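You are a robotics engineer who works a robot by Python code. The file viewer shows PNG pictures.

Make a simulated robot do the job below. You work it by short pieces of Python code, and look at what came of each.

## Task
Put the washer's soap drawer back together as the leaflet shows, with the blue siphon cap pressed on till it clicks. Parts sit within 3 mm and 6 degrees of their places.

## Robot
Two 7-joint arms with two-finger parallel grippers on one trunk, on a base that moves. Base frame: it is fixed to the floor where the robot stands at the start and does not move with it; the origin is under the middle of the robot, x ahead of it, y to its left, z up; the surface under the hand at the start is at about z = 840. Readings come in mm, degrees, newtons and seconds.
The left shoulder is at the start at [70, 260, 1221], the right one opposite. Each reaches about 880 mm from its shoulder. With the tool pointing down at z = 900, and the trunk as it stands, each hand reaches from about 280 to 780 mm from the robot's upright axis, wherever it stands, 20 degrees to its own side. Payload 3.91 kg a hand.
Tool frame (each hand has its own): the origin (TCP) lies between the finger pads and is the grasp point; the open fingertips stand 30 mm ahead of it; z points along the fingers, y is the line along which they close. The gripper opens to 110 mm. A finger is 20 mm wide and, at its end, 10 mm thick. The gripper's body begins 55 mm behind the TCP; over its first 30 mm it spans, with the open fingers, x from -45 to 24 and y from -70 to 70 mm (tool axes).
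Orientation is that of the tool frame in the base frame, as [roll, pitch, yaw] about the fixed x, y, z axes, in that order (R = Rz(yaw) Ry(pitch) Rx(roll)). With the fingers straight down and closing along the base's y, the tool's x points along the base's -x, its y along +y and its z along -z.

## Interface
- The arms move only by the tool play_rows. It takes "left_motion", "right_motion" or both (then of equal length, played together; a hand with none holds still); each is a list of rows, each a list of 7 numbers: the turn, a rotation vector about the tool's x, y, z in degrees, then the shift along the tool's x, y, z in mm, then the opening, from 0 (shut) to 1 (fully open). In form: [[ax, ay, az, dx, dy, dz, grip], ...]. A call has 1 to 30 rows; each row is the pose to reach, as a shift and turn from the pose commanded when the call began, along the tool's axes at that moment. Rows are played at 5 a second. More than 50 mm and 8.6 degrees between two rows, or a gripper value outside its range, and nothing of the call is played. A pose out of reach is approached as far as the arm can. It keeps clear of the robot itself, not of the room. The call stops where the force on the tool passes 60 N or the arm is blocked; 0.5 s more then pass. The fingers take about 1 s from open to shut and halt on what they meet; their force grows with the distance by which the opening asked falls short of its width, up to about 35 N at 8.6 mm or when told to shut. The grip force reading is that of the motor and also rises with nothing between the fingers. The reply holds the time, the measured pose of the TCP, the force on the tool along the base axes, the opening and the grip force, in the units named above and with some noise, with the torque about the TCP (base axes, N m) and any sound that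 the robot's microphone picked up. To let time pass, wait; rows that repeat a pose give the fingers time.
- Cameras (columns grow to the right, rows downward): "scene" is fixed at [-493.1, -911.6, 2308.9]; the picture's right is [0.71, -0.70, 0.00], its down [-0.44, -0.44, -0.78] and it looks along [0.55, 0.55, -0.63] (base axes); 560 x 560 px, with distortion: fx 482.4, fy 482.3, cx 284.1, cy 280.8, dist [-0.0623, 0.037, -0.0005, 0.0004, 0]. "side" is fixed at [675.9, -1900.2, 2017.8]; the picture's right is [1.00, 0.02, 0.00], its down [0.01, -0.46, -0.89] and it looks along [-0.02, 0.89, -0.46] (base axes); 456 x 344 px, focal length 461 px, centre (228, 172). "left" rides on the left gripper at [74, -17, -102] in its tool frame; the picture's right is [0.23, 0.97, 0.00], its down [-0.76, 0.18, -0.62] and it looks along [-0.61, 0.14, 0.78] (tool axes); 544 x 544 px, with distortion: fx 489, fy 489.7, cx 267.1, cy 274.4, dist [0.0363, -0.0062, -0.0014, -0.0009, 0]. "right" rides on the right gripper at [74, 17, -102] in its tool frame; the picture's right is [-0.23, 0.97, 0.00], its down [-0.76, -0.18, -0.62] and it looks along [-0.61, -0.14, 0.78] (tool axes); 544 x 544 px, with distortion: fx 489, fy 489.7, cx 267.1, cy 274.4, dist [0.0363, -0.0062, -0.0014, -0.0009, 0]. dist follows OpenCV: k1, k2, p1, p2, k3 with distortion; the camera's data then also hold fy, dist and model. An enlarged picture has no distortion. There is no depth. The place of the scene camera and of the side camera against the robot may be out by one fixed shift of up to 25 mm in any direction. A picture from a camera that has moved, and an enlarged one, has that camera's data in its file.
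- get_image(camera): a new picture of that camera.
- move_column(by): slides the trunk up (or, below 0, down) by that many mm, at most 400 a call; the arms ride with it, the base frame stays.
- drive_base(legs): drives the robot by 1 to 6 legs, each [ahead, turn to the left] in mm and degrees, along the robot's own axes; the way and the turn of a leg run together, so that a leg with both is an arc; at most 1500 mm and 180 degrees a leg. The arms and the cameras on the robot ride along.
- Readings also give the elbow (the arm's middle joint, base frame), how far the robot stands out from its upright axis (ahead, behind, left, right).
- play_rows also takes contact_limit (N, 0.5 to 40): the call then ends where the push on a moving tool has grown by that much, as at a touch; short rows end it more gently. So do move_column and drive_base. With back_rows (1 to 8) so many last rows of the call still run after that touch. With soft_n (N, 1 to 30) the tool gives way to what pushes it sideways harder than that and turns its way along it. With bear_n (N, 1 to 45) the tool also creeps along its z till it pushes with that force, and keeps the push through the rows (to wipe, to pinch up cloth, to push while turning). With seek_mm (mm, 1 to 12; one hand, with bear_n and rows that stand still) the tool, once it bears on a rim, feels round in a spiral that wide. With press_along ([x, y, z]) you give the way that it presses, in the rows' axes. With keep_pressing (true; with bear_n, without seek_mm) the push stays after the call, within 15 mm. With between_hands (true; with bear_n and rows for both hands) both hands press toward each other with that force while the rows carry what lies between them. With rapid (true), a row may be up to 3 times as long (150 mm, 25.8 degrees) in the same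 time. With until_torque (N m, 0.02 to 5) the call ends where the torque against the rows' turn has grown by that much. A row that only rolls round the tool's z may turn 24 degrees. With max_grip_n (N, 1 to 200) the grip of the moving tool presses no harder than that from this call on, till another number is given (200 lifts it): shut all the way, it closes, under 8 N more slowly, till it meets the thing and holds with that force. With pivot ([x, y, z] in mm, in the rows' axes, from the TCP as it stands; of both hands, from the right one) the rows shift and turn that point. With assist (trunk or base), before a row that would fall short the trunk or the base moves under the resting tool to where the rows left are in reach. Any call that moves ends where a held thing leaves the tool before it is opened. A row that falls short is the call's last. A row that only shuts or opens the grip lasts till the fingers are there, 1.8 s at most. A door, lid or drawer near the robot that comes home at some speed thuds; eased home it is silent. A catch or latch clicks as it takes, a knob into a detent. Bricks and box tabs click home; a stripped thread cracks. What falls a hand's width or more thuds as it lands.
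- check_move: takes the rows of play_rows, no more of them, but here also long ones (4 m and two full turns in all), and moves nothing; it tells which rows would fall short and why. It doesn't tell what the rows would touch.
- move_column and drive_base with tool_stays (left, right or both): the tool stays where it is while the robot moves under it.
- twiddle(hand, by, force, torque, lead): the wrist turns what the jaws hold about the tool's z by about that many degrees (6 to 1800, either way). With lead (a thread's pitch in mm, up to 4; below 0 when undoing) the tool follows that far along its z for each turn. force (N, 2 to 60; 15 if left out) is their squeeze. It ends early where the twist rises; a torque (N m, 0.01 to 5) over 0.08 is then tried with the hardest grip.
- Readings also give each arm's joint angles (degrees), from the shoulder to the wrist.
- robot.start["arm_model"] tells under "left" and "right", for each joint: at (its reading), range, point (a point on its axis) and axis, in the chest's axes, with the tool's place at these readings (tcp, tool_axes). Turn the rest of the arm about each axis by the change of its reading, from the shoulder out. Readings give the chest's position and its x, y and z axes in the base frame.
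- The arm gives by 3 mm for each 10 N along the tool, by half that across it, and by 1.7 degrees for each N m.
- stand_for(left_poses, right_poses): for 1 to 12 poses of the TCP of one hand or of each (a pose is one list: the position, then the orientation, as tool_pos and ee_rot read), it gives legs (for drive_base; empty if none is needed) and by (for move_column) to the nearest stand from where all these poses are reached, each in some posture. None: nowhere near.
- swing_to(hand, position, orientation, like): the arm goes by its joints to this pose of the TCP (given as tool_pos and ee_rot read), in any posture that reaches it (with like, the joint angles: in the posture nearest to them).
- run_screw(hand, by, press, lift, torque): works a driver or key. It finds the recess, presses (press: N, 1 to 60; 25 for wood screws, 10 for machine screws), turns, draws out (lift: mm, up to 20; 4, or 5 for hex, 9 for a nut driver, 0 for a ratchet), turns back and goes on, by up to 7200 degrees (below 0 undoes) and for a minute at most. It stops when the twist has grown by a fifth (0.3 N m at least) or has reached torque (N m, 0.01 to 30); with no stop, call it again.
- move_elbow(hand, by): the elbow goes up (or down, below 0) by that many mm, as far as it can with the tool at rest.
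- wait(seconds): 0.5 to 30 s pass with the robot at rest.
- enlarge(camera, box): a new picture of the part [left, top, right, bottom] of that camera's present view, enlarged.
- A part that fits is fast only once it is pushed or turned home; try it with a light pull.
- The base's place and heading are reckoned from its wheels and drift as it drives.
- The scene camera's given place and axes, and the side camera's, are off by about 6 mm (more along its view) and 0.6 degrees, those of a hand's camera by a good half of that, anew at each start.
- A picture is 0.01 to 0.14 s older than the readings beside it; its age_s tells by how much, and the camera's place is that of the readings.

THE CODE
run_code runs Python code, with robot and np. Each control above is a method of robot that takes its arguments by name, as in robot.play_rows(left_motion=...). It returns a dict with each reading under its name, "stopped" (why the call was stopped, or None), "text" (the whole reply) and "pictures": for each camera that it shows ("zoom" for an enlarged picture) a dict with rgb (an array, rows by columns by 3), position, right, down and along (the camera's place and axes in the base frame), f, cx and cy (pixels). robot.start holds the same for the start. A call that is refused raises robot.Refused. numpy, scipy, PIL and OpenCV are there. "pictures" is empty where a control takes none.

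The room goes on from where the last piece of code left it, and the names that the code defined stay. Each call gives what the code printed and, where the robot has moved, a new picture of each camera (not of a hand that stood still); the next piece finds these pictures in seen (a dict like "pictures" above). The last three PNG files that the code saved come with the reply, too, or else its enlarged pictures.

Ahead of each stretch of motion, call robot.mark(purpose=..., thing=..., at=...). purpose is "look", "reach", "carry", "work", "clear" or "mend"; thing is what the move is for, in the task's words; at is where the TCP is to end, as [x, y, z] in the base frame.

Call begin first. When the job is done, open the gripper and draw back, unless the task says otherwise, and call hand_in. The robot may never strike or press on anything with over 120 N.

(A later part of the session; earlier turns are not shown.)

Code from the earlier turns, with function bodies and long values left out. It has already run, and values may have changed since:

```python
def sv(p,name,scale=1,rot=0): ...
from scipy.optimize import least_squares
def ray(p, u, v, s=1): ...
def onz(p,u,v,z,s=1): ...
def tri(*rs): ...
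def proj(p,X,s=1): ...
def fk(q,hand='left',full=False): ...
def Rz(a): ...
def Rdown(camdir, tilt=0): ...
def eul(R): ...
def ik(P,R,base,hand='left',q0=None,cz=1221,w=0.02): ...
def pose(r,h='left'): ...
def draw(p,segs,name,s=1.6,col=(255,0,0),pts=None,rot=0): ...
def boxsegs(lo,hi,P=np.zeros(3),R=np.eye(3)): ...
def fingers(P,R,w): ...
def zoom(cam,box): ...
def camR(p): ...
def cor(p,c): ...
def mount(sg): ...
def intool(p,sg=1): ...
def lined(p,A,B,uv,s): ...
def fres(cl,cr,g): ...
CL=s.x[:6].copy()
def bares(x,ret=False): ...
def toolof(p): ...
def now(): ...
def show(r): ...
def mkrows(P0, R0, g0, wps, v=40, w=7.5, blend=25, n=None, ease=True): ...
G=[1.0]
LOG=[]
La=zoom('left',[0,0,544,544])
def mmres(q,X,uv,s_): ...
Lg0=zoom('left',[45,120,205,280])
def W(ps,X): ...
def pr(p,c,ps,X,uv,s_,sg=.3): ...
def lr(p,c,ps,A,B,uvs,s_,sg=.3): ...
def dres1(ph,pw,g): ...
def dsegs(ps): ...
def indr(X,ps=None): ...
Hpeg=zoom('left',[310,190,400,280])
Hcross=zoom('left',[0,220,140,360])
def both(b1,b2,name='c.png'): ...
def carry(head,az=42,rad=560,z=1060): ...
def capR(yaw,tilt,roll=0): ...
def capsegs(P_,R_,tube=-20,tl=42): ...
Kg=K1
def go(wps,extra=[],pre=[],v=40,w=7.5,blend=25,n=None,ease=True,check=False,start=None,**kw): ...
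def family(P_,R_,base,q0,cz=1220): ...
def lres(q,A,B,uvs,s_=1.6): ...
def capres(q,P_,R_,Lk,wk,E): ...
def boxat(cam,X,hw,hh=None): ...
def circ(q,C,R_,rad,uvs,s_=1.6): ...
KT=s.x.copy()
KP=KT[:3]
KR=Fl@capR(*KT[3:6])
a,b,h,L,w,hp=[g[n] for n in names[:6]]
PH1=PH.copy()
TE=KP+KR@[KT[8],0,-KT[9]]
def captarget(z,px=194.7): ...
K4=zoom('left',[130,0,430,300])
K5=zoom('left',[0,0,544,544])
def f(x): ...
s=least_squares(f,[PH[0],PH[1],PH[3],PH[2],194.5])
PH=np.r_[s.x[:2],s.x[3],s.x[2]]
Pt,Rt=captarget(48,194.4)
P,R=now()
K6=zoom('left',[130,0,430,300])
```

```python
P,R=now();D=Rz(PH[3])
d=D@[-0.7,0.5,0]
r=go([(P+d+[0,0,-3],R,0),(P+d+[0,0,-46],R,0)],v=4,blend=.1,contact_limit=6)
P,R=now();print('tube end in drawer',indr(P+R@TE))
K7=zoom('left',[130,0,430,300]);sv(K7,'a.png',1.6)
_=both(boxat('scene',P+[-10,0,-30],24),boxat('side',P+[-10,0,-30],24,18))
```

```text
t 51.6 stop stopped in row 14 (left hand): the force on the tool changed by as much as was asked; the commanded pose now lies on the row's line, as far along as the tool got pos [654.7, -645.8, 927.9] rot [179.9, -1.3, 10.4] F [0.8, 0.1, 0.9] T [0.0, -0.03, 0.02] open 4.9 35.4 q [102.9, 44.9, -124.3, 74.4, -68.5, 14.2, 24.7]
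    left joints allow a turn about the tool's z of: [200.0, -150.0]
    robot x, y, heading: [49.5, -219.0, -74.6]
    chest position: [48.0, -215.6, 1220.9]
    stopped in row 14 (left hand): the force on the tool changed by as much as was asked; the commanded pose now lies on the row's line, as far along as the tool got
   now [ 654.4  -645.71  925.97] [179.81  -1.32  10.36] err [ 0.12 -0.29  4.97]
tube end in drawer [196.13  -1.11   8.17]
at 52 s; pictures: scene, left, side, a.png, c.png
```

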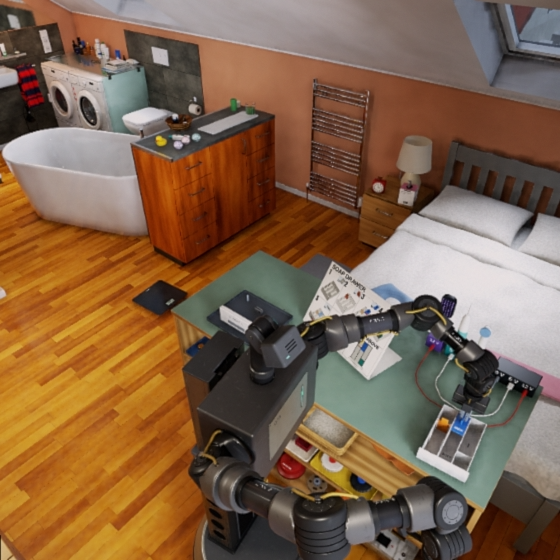

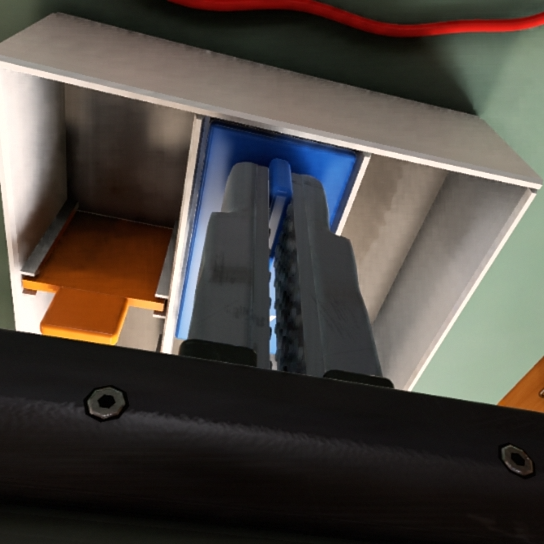

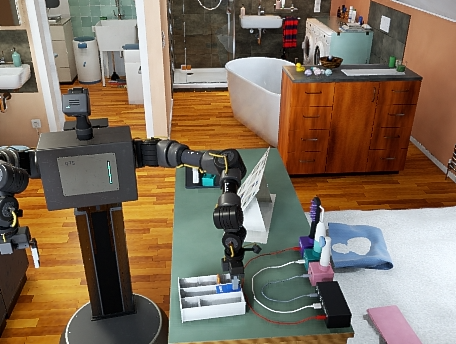

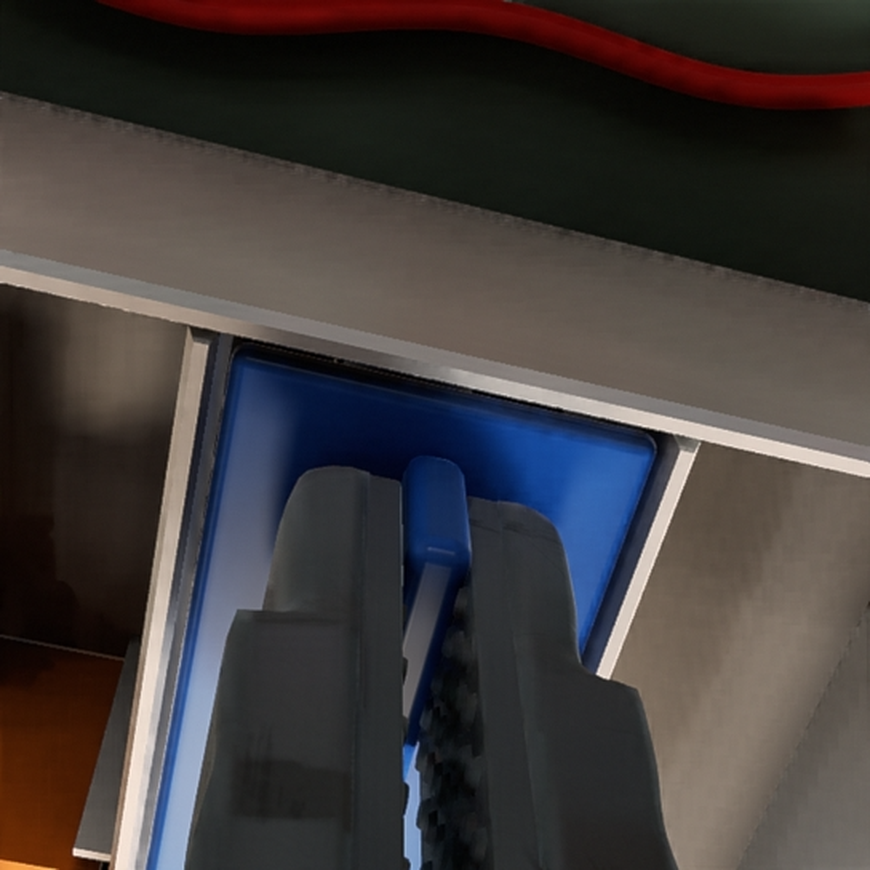

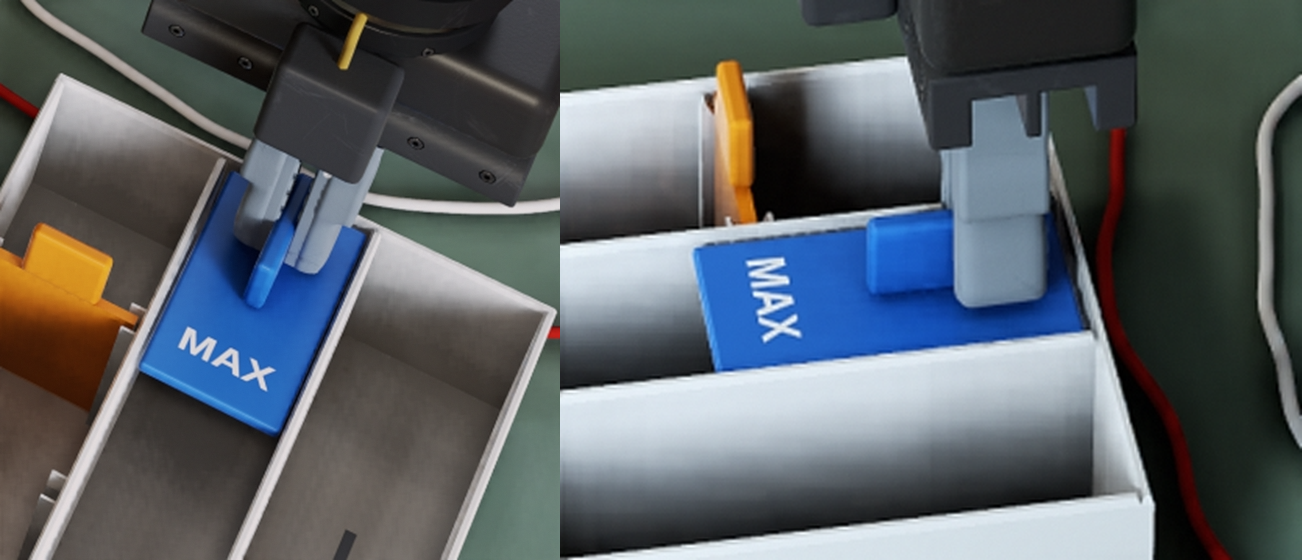

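```python
P,R=now()
robot.mark(purpose='work',thing='blue siphon cap',at=[654,-646,923])
r=go([(P+[0,0,-11],R,0)],n=7,ease=False,blend=.01,contact_limit=30)
print(r['text'])
K8=zoom('left',[130,0,430,300]);sv(K8,'a.png',1.6)
_=both(boxat('scene',P+[-10,0,-30],24),boxat('side',P+[-10,0,-30],24,18))
```

```text
t 53.4 stop None pos [654.4, -645.7, 925.9] rot [179.7, -1.5, 10.5] F [3.5, 0.7, 21.2] T [0.17, -0.01, -0.01] open 4.9 35.0 q [102.4, 44.7, -124.2, 73.8, -68.2, 14.0, 24.6]
    left joints allow a turn about the tool's z of: [200.0, -150.0]
    robot x, y, heading: [49.5, -219.0, -74.6]
    chest position: [47.2, -213.9, 1221.1]
    heard: snap
   now [ 653.24 -645.96  924.36] [179.8   -1.41  10.51] err [-1.17 -0.26  9.39]
t: 53.4
left_tool_pos: [654.4, -645.7, 925.9]
left_ee_rot: [179.7, -1.5, 10.5]
left_ft_force: [3.5, 0.7, 21.2]
left_wrist_torque: [0.17, -0.01, -0.01]
left_opening: 4.9
left_grasp_force: 35.0
left_joint angles: [102.4, 44.7, -124.2, 73.8, -68.2, 14.0, 24.6]
left_elbow: [631.9, -420.5, 1265.5]
right_tool_pos: [2.8, -845.7, 1163.1]
right_ee_rot: [-179.9, 0.0, 105.3]
right_ft_force: [1.1, -0.3, -0.1]
right_wrist_torque: [0.02, 0.01, 0.02]
right_opening: 109.8
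right_grasp_force: 0.1
right_joint angles: [123.7, 15.4, -117.6, 72.2, -84.6, 35.9, 140.5]
right_elbow: [-169.9, -676.8, 1414.5]
left joints allow a turn about the tool's z of: [200.0, -150.0]
trunk travel left (down, up): [-731.0, 209.0]
robot x, y, heading: [49.5, -219.0, -74.6]
stands out: [650.0, 284.0, 586.0, 418.0]
chest position: [47.2, -213.9, 1221.1]
chest axes: [[0.2637, -0.9646, 0.0019], [0.9646, 0.2637, 0.0011], [-0.0016, 0.0016, 1.0]]
heard: snap
at 53 s; pictures: scene, side, a.png, c.png
```

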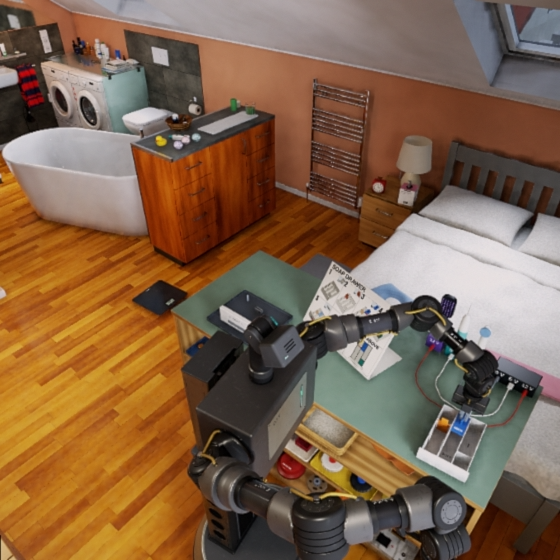

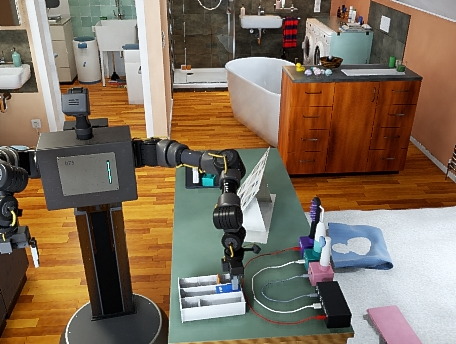

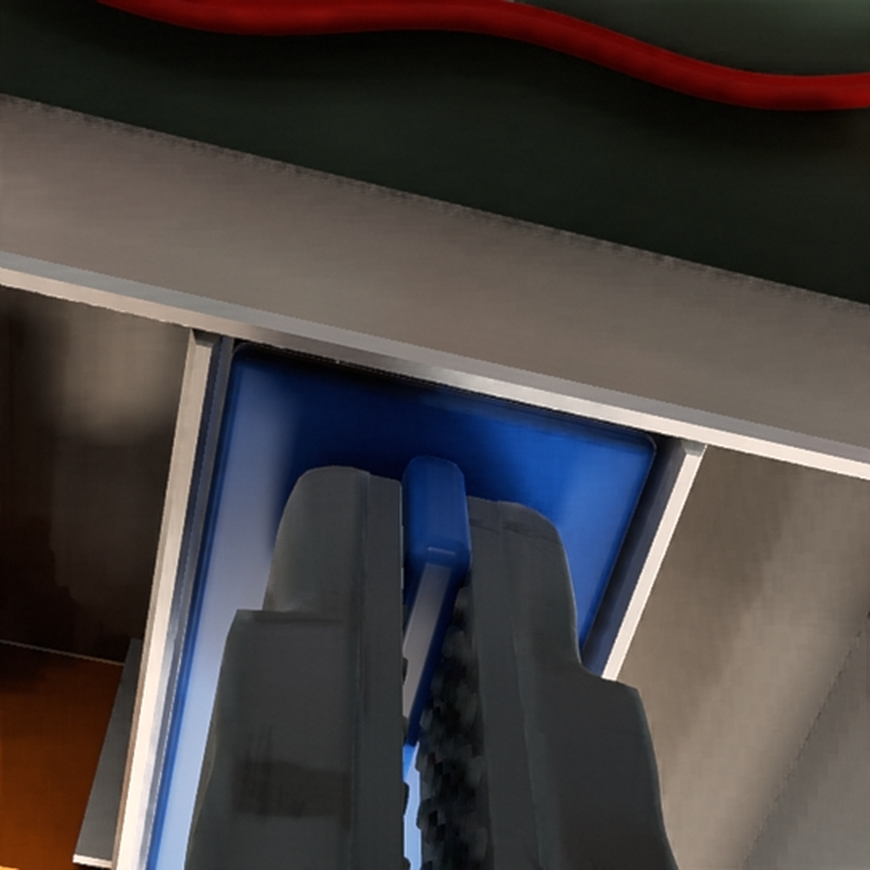

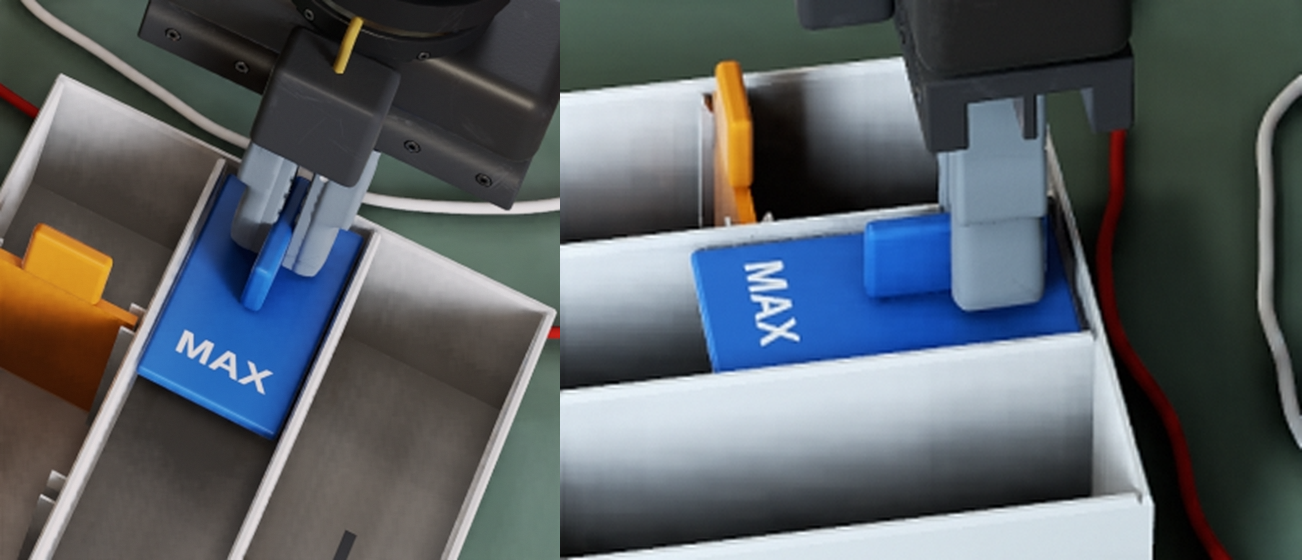

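```python
P,R=now()
robot.mark(purpose='work',thing='blue siphon cap',at=[654,-646,928])
r=go([(P+[0,0,13],R,0)],n=4,ease=False,blend=.01,extra=[0,0])
K9=zoom('left',[130,0,430,300]);sv(K9,'a.png',1.6)
_=both(boxat('scene',P+[-10,0,-30],24),boxat('side',P+[-10,0,-30],24,18))
```

```text
t 54.8 stop None pos [654.9, -645.5, 927.4] rot [179.9, -1.7, 10.5] F [0.7, -0.4, -3.2] T [0.05, -0.22, 0.01] open 4.9 34.7 q [102.8, 44.9, -124.0, 74.7, -68.8, 13.6, 25.0]
    left_mean force: [-0.03, -0.18, -2.86]
    left joints allow a turn about the tool's z of: [200.0, -150.0]
    robot x, y, heading: [49.5, -219.0, -74.6]
    chest position: [49.2, -215.9, 1220.7]
   now [ 653.32 -645.85  924.1 ] [179.98  -1.65  10.32] err [  0.08   0.11 -13.26]
at 55 s; pictures: scene, side, a.png, c.png
```

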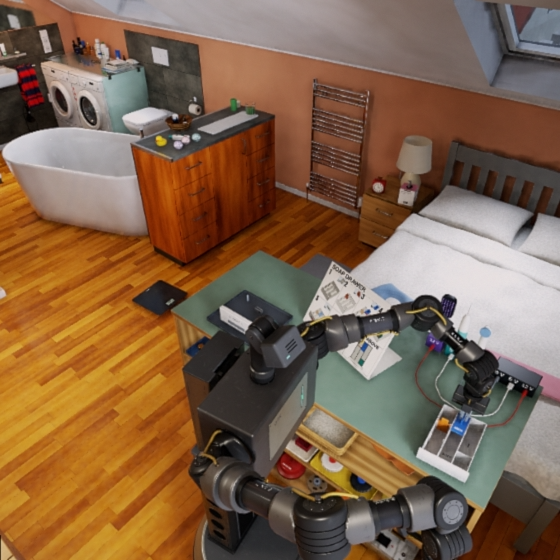

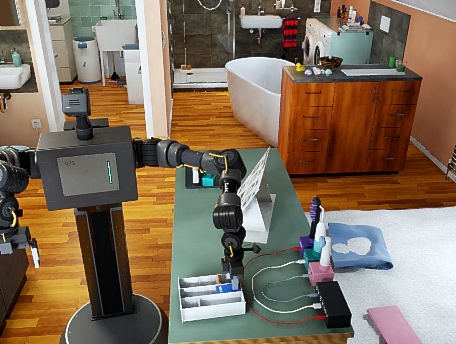

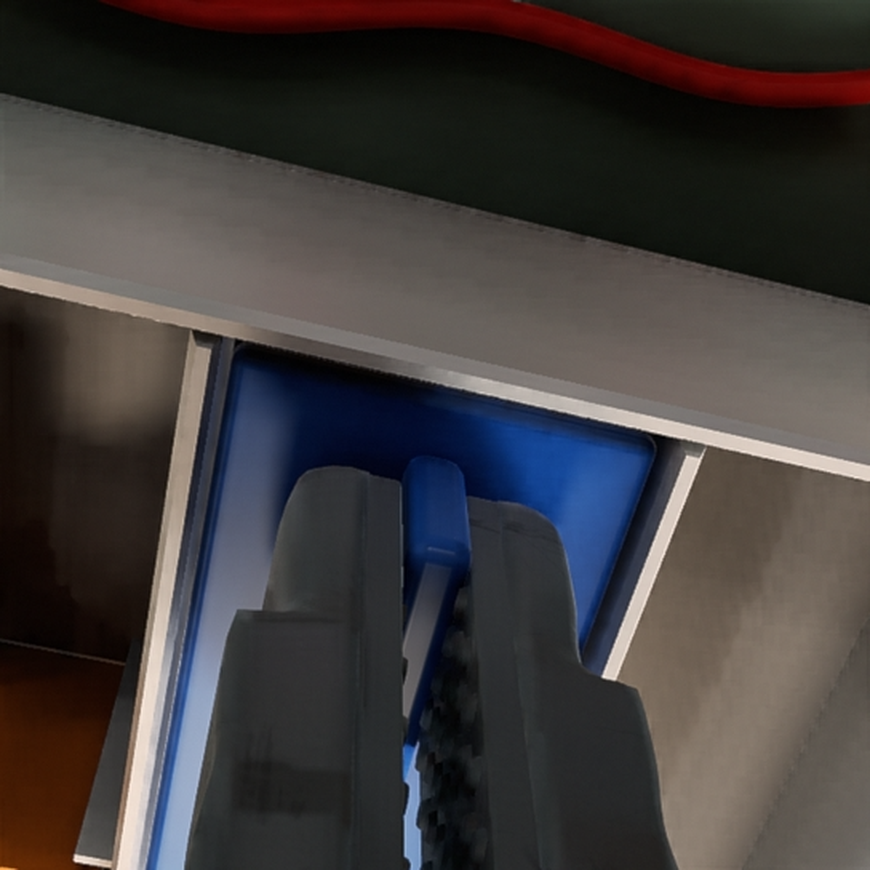

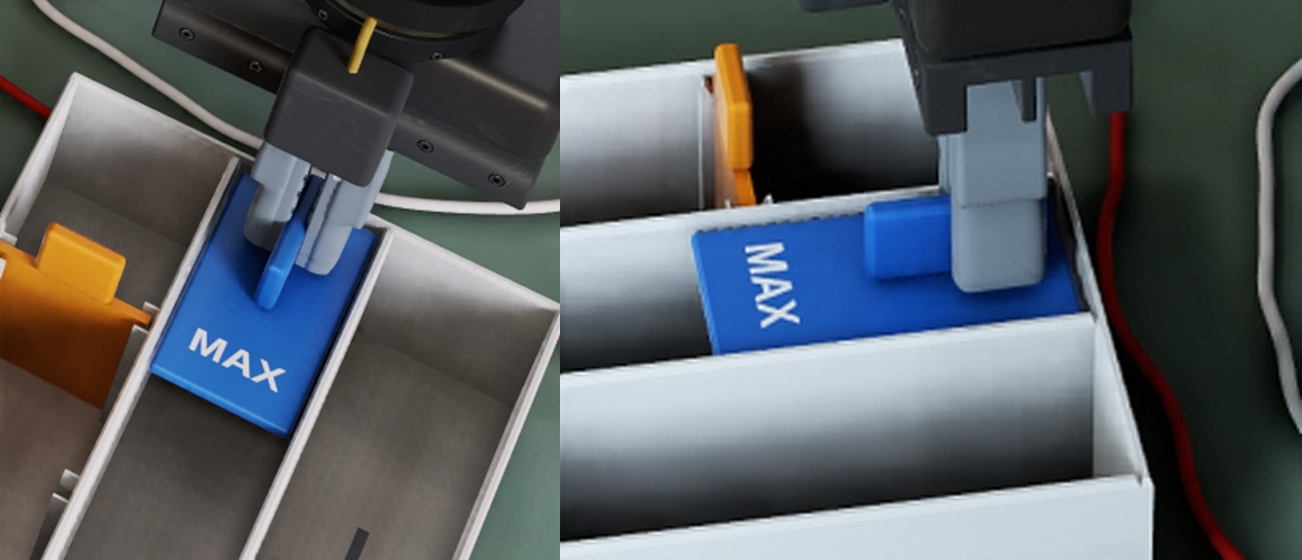

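```python
gob=[(Lg0,(-1,1,0),(333,67)),(Lg0,(1,1,0),(823,325)),(Lg0,(-1,1,1),(207,266)),(Lg0,(1,1,1),(770,542)),(Lg0,(1,-1,1),(583,853)),(Lg0,(-1,-1,1),(58,624)),(La,(-1,1,0),(115,345)),(La,(-1,1,1),(61,435))]
gob2=[(Kg,(-1,1,1),(255,357)),(Kg,(1,1,1),(600,379)),(Kg,(-1,1,0),(256,339))]
def f(x):
    o=[]
    for p,c,uv in gob: o+=mmres(cor(p,CL),np.r_[x[:2],844.3]+Rz(x[2])@(np.array(c)*x[3:6]),uv,1.6)
    return o
s=least_squares(f,[512,201,-12,29,23.5,47]);GX=s.x.copy();print(GX,s.fun)
P,R=now()
robot.mark(purpose='clear',thing='blue siphon cap',at=[531,-524,1060])
rows=[[0,0,0,0,0,2,0.0],[0,0,0,0,0,2,.16]]+mkrows(P,R,.16,[(P+[0,0,50],R,.22),(carry(-74.6,42,575,1060),Rdown(-86),.28)])
t=robot.check_move(left_motion=rows)['text'];assert t.startswith('every'),t
r=robot.play_rows(left_motion=rows);G[0]=.28;show(r)
S3c,D3c=both([405,392,505,492],[165,258,265,333],'a.png')
robot.mark(purpose='reach',thing='green insert',at=[512,201,924])
r=robot.drive_base(legs=[[0,74]]);show(r)
G1=zoom('left',[0,0,544,544])
```

```text
[511.13 201.1  -12.59  28.69  23.6   46.53] [ 1.08  0.26 -0.02  0.05  1.    0.1   0.13  0.18 -0.28  0.13  0.6  -0.02 -1.38 -0.39 -1.13 -0.27]
t 58.9 stop None pos [531.9, -524.8, 1065.1] rot [179.7, -0.1, -85.9] F [-0.2, 0.1, -0.3] T [0.0, 0.0, -0.04] open 30.7 0.0 q [132.4, 54.6, -127.1, 122.9, -76.4, 19.1, -38.4]
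    left joints allow a turn about the tool's z of: [130.0, -210.0]
    robot x, y, heading: [49.5, -219.0, -74.6]
    chest position: [48.2, -214.6, 1221.5]
t 62.7 stop None pos [475.6, 169.3, 1065.6] rot [179.6, 0.0, -11.1] F [0.3, -0.6, 0.0] T [0.0, 0.03, -0.02] open 30.7 0.0 q [132.4, 54.7, -127.0, 122.7, -76.6, 19.2, -38.5]
    robot x, y, heading: [46.2, -215.2, 0.0]
    chest position: [48.6, -214.8, 1221.5]
at 63 s; pictures: scene, right, left, side, a.png
```

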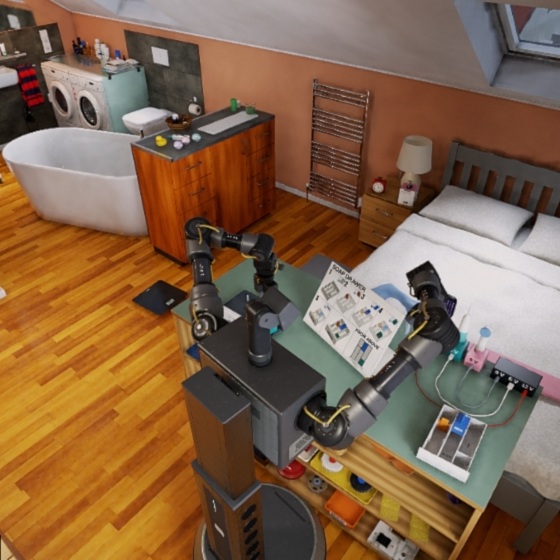

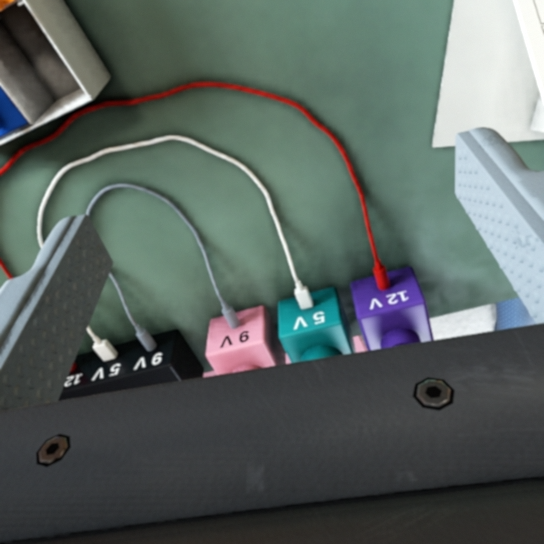

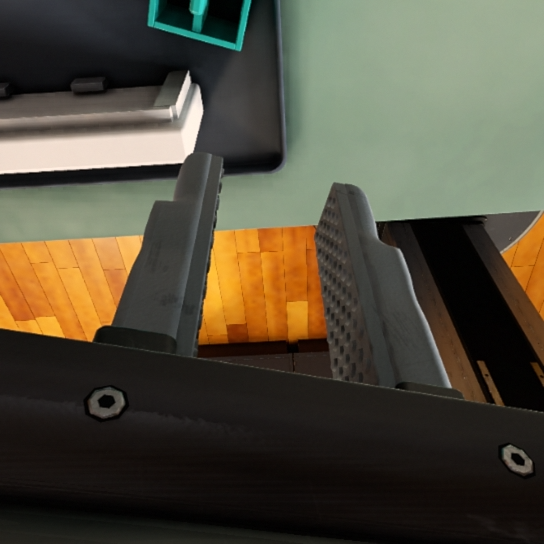

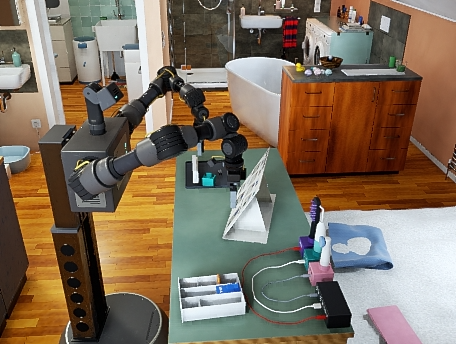

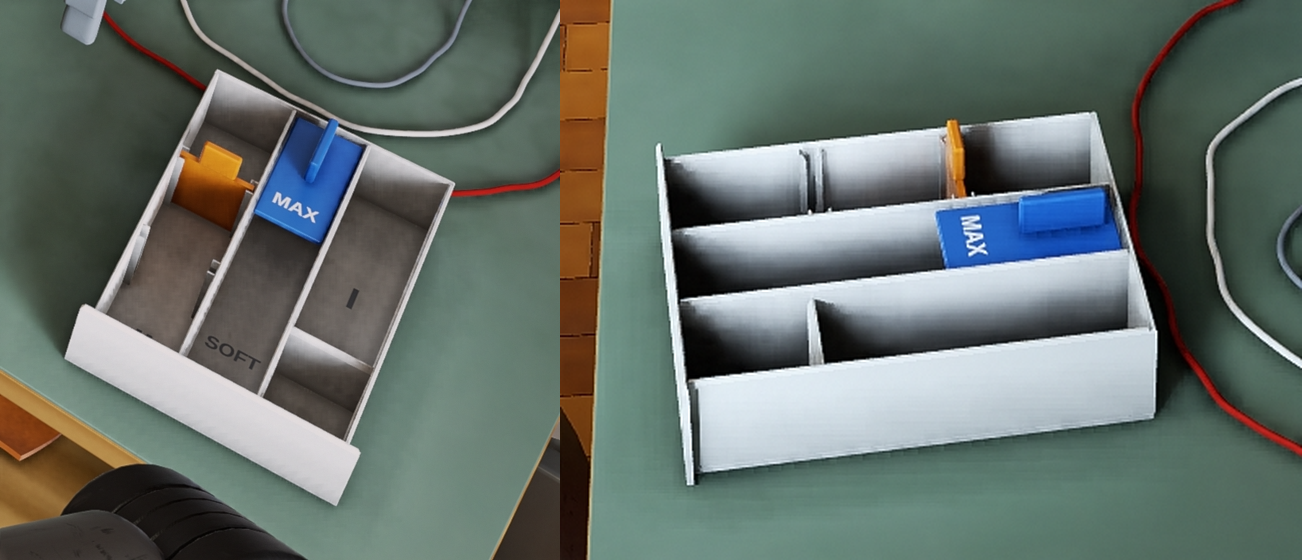

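```python
Pn3=zoom('left',[0,0,260,260]);Pn4=zoom('left',[125,55,225,155]);sv(Pn3,'a.png',1.6)
c1=onz(cor(G1,CL),148,26,891);c2=onz(cor(G1,CL),241,50,891);print(c1,c2)
cg=(c1+c2)/2+Rz(-12)@[28.7,0,0];print(cg)
assert np.linalg.norm(cg[:2]-GX[:2])<12
r=go([([cg[0],cg[1],962],Rdown(-12),.28)],v=30)
G2=zoom('left',[130,0,430,300]);sv(G2,'b.png',1.6);sv(Pn4,'c.png',1.6)
```

```text
[487.57 232.38 891.  ] [477.84 185.65 891.  ]
[510.77 203.05 891.  ]
t 64.4 stop None pos [513.2, 200.6, 963.6] rot [180.0, -0.1, -11.8] F [0.0, -0.1, 0.6] T [0.02, -0.01, 0.03] open 30.7 0.1 q [116.7, 55.0, -129.9, 111.4, -68.3, 7.7, -49.1]
    left joints allow a turn about the tool's z of: [120.0, -220.0]
    robot x, y, heading: [46.2, -215.2, -0.1]
    chest position: [48.5, -214.5, 1221.5]
   now [510.65 201.54 961.28] [179.92   0.04 -11.87] err [-0.13 -1.51 -0.72]
at 64 s; pictures: scene, left, side, a.png, b.png, c.png
```

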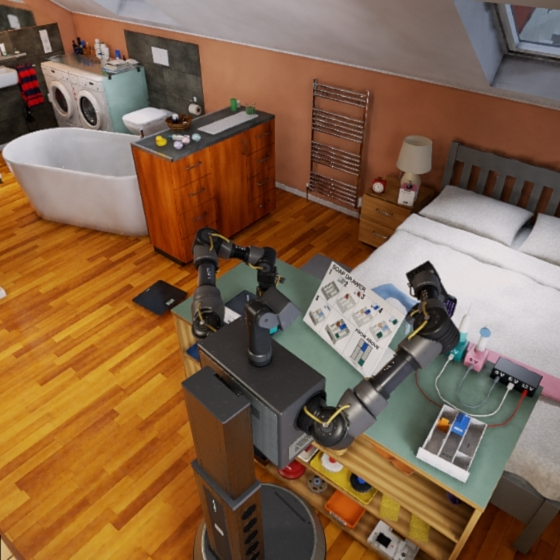

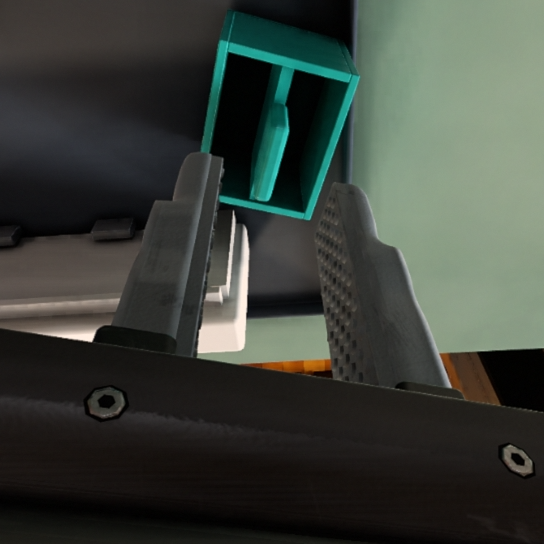

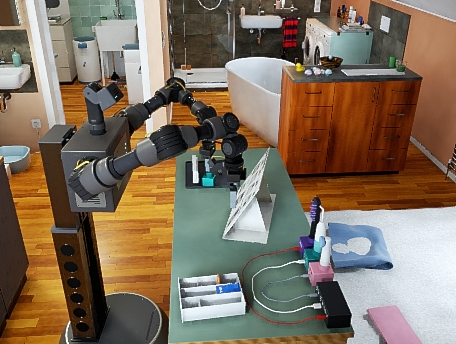

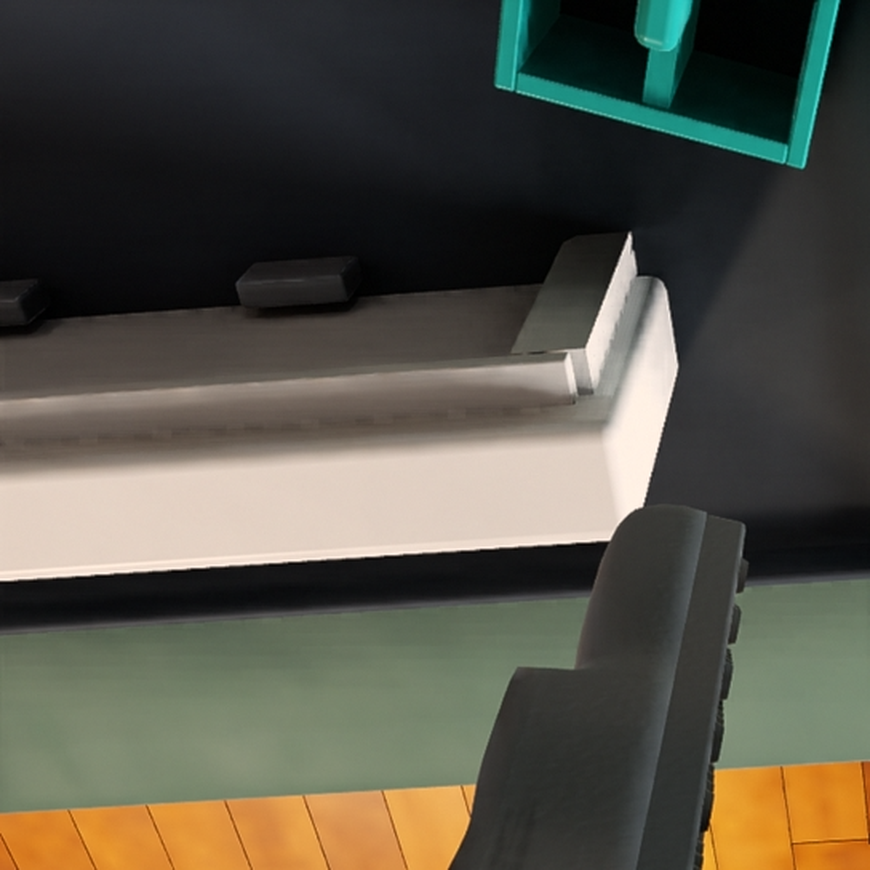

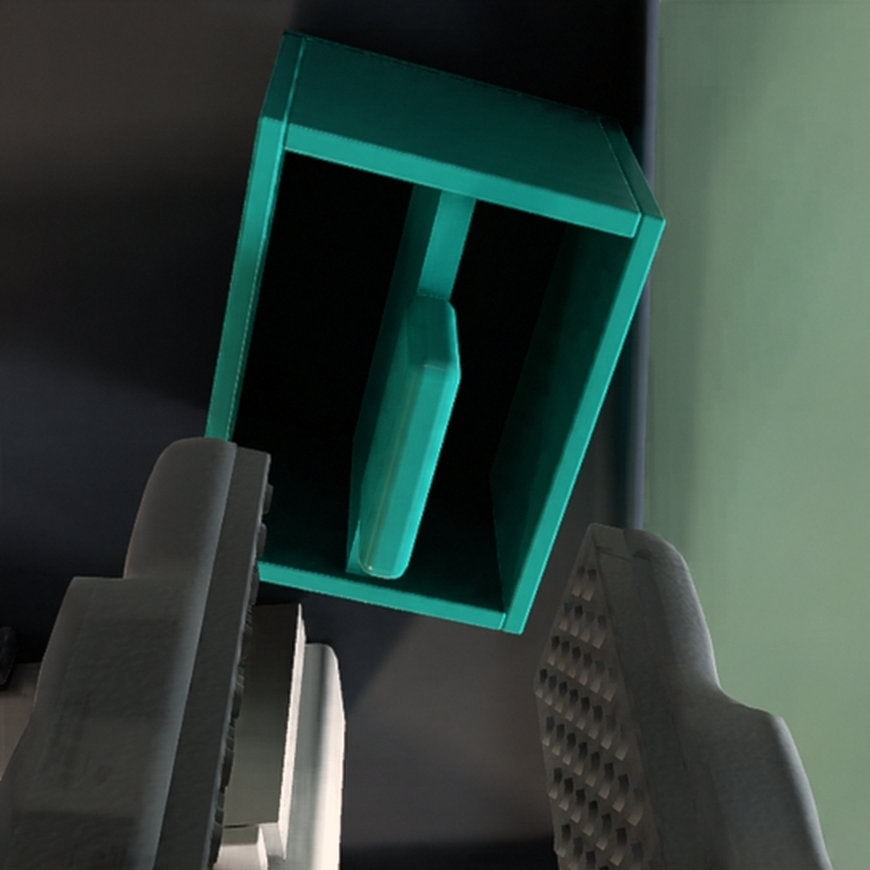

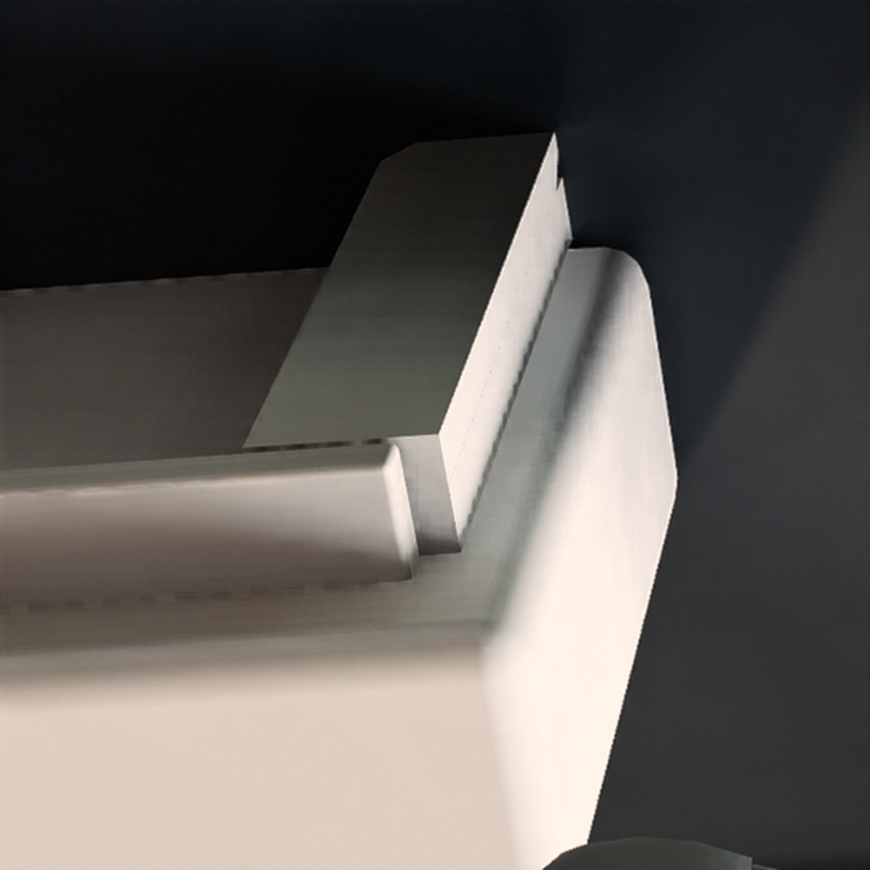

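```python
def f(x):
    q=cor(G2,CL);T=lambda *c:np.r_[x[:2],x[6]]+Rz(x[2])@(np.array(c)*x[3:6]);o=[]
    for c,uv in [((1,1,0),(285,29)),((1,-1,0),(617,119)),((1,1,1),(260,117)),((1,-1,1),(666,220)),((-1,-1,1),(522,634))]: o+=mmres(q,T(*c),uv,1.6)
    o+=lres(q,T(1,1,1),T(-1,1,1),[(205,435)])+lres(q,T(-1,1,1),T(-1,-1,1),[(260,581)])
    q=cor(Lg0,CL);T=lambda *c:np.r_[x[7:9],x[10]]+Rz(x[9])@(np.array(c)*x[3:6])
    for p,c,uv in gob[:6]: o+=mmres(q,T(*c),uv,1.6)
    return [e/.15 for e in o]+[(x[6]-844)/1,(x[10]-844)/1]
s=least_squares(f,[511,202,-12,29,23.5,47,844,511,201,-12,844]);print(s.x,s.fun);GX=s.x[:7].copy()
Gc=np.r_[GX[:2],GX[6]]
print('tab top',[Rz(-s.x[9])@(onz(cor(Lg0,CL),*uv,z,1.6)-np.r_[s.x[7:9],s.x[10]]) for z in(905,908) for uv in[(228,640),(497,754)]])
Pgg=Gc+[0,0,GX[5]+31];Rgg=Rdown(GX[2]);assert np.linalg.norm(Pgg-[511,202,922])<5
r=go([(Pgg+[0,0,22],Rgg,.2),(Pgg,Rgg,.16)],v=15,blend=8,extra=[0,0])
Pcg,Rcg=now()
G3=zoom('left',[130,0,430,300]);sv(G3,'a.png',1.6)
```

```text
[510.64 201.6  -12.12  29.09  23.78  46.18 843.85 510.72 200.75 -12.1  844.16] [ 0.26  0.66  0.05 -1.03 -0.03 -0.68 -0.44 -0.1  -0.95  1.   -1.14 -0.02  0.39  0.95 -0.82 -0.5   0.6  -1.21  0.43 -0.91 -0.59  1.11 -0.    0.54
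 -0.15  0.16]
tab top [array([-13.24,  -4.6 ,  60.84]), array([14.24, -3.91, 60.84]), array([-13.18,  -2.17,  63.84]), array([13.91, -1.49, 63.84])]
t 66.7 stop None pos [513.2, 201.1, 923.3] rot [-179.9, 0.0, -12.5] F [0.0, 0.4, 0.5] T [0.03, 0.01, 0.0] open 4.9 34.9 q [107.9, 55.7, -125.5, 109.3, -67.4, 2.8, -51.4]
    left_mean force: [0.65, 0.18, -0.1]
    left joints allow a turn about the tool's z of: [120.0, -220.0]
    robot x, y, heading: [46.2, -215.2, -0.1]
    chest position: [48.0, -215.0, 1222.5]
   now [511.8  201.72 920.36] [179.98  -0.04 -12.47] err [ 1.16  0.11 -0.67]
at 67 s; pictures: scene, left, side, a.png
```

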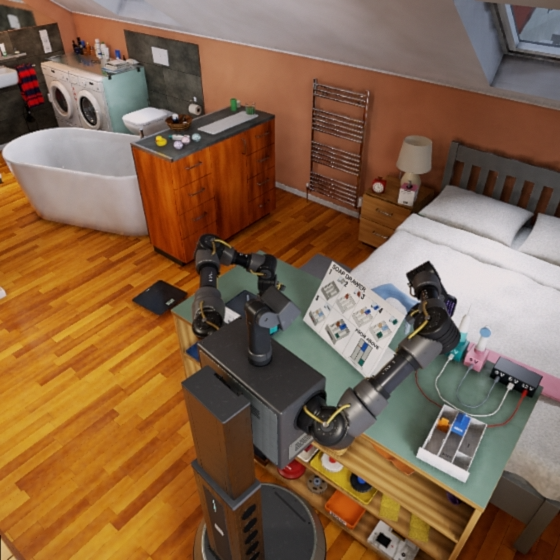

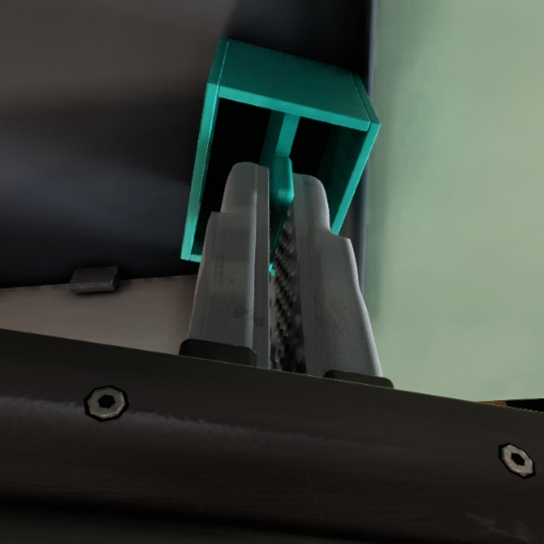

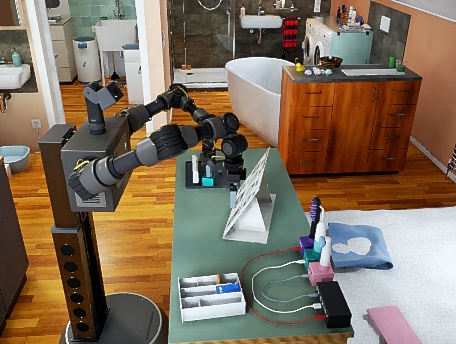

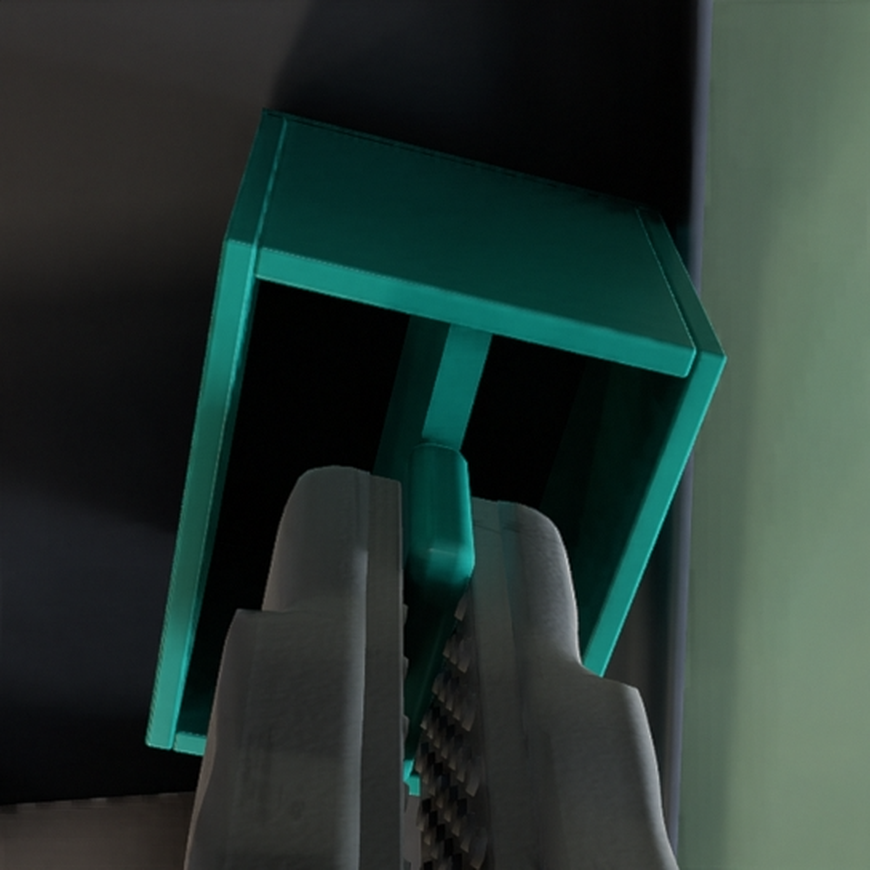

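```python
robot.mark(purpose='carry',thing='green insert',at=[503,-724,920])
r=go([(Pcg+[0,0,40],Rdown(-10),0),(carry(0,36,550,1060),Rdown(80),0)])
r=robot.drive_base(legs=[[0,-77]]);show(r)
P,R=now();print(P,eul(R))
G4=zoom('left',[130,0,430,300]);sv(G4,'a.png',1.6)
G5=zoom('left',[0,0,544,544]);draw(cor(G5,CL),dsegs(PH),'b.png')
sv(Hcross,'c.png',1.6)
```

```text
t 70.1 stop None pos [494.6, 108.3, 1063.7] rot [-180.0, -0.2, 80.1] F [-0.1, -0.7, -0.5] T [0.01, -0.03, 0.02] open 4.9 34.9 q [126.6, 45.8, -121.1, 122.7, -73.9, 18.7, 62.9]
    left joints allow a turn about the tool's z of: [230.0, -110.0]
    robot x, y, heading: [46.2, -215.2, -0.1]
    chest position: [50.3, -214.3, 1221.9]
   now [ 493.42  109.43 1060.82] [179.92  -0.24  79.99] err [1.46 0.65 0.82]
t 73.9 stop None pos [469.7, -569.5, 1061.9] rot [180.0, -0.1, 3.9] F [0.3, 0.2, -0.6] T [-0.02, 0.0, 0.0] open 4.9 34.8 q [126.4, 45.8, -121.0, 122.7, -73.9, 18.6, 62.8]
    robot x, y, heading: [46.8, -214.8, -76.2]
    chest position: [50.8, -214.5, 1221.9]
[ 468.07 -569.12 1060.92] [179.89  -0.24   3.85]
at 74 s; pictures: scene, right, left, side, a.png, b.png, c.png
```

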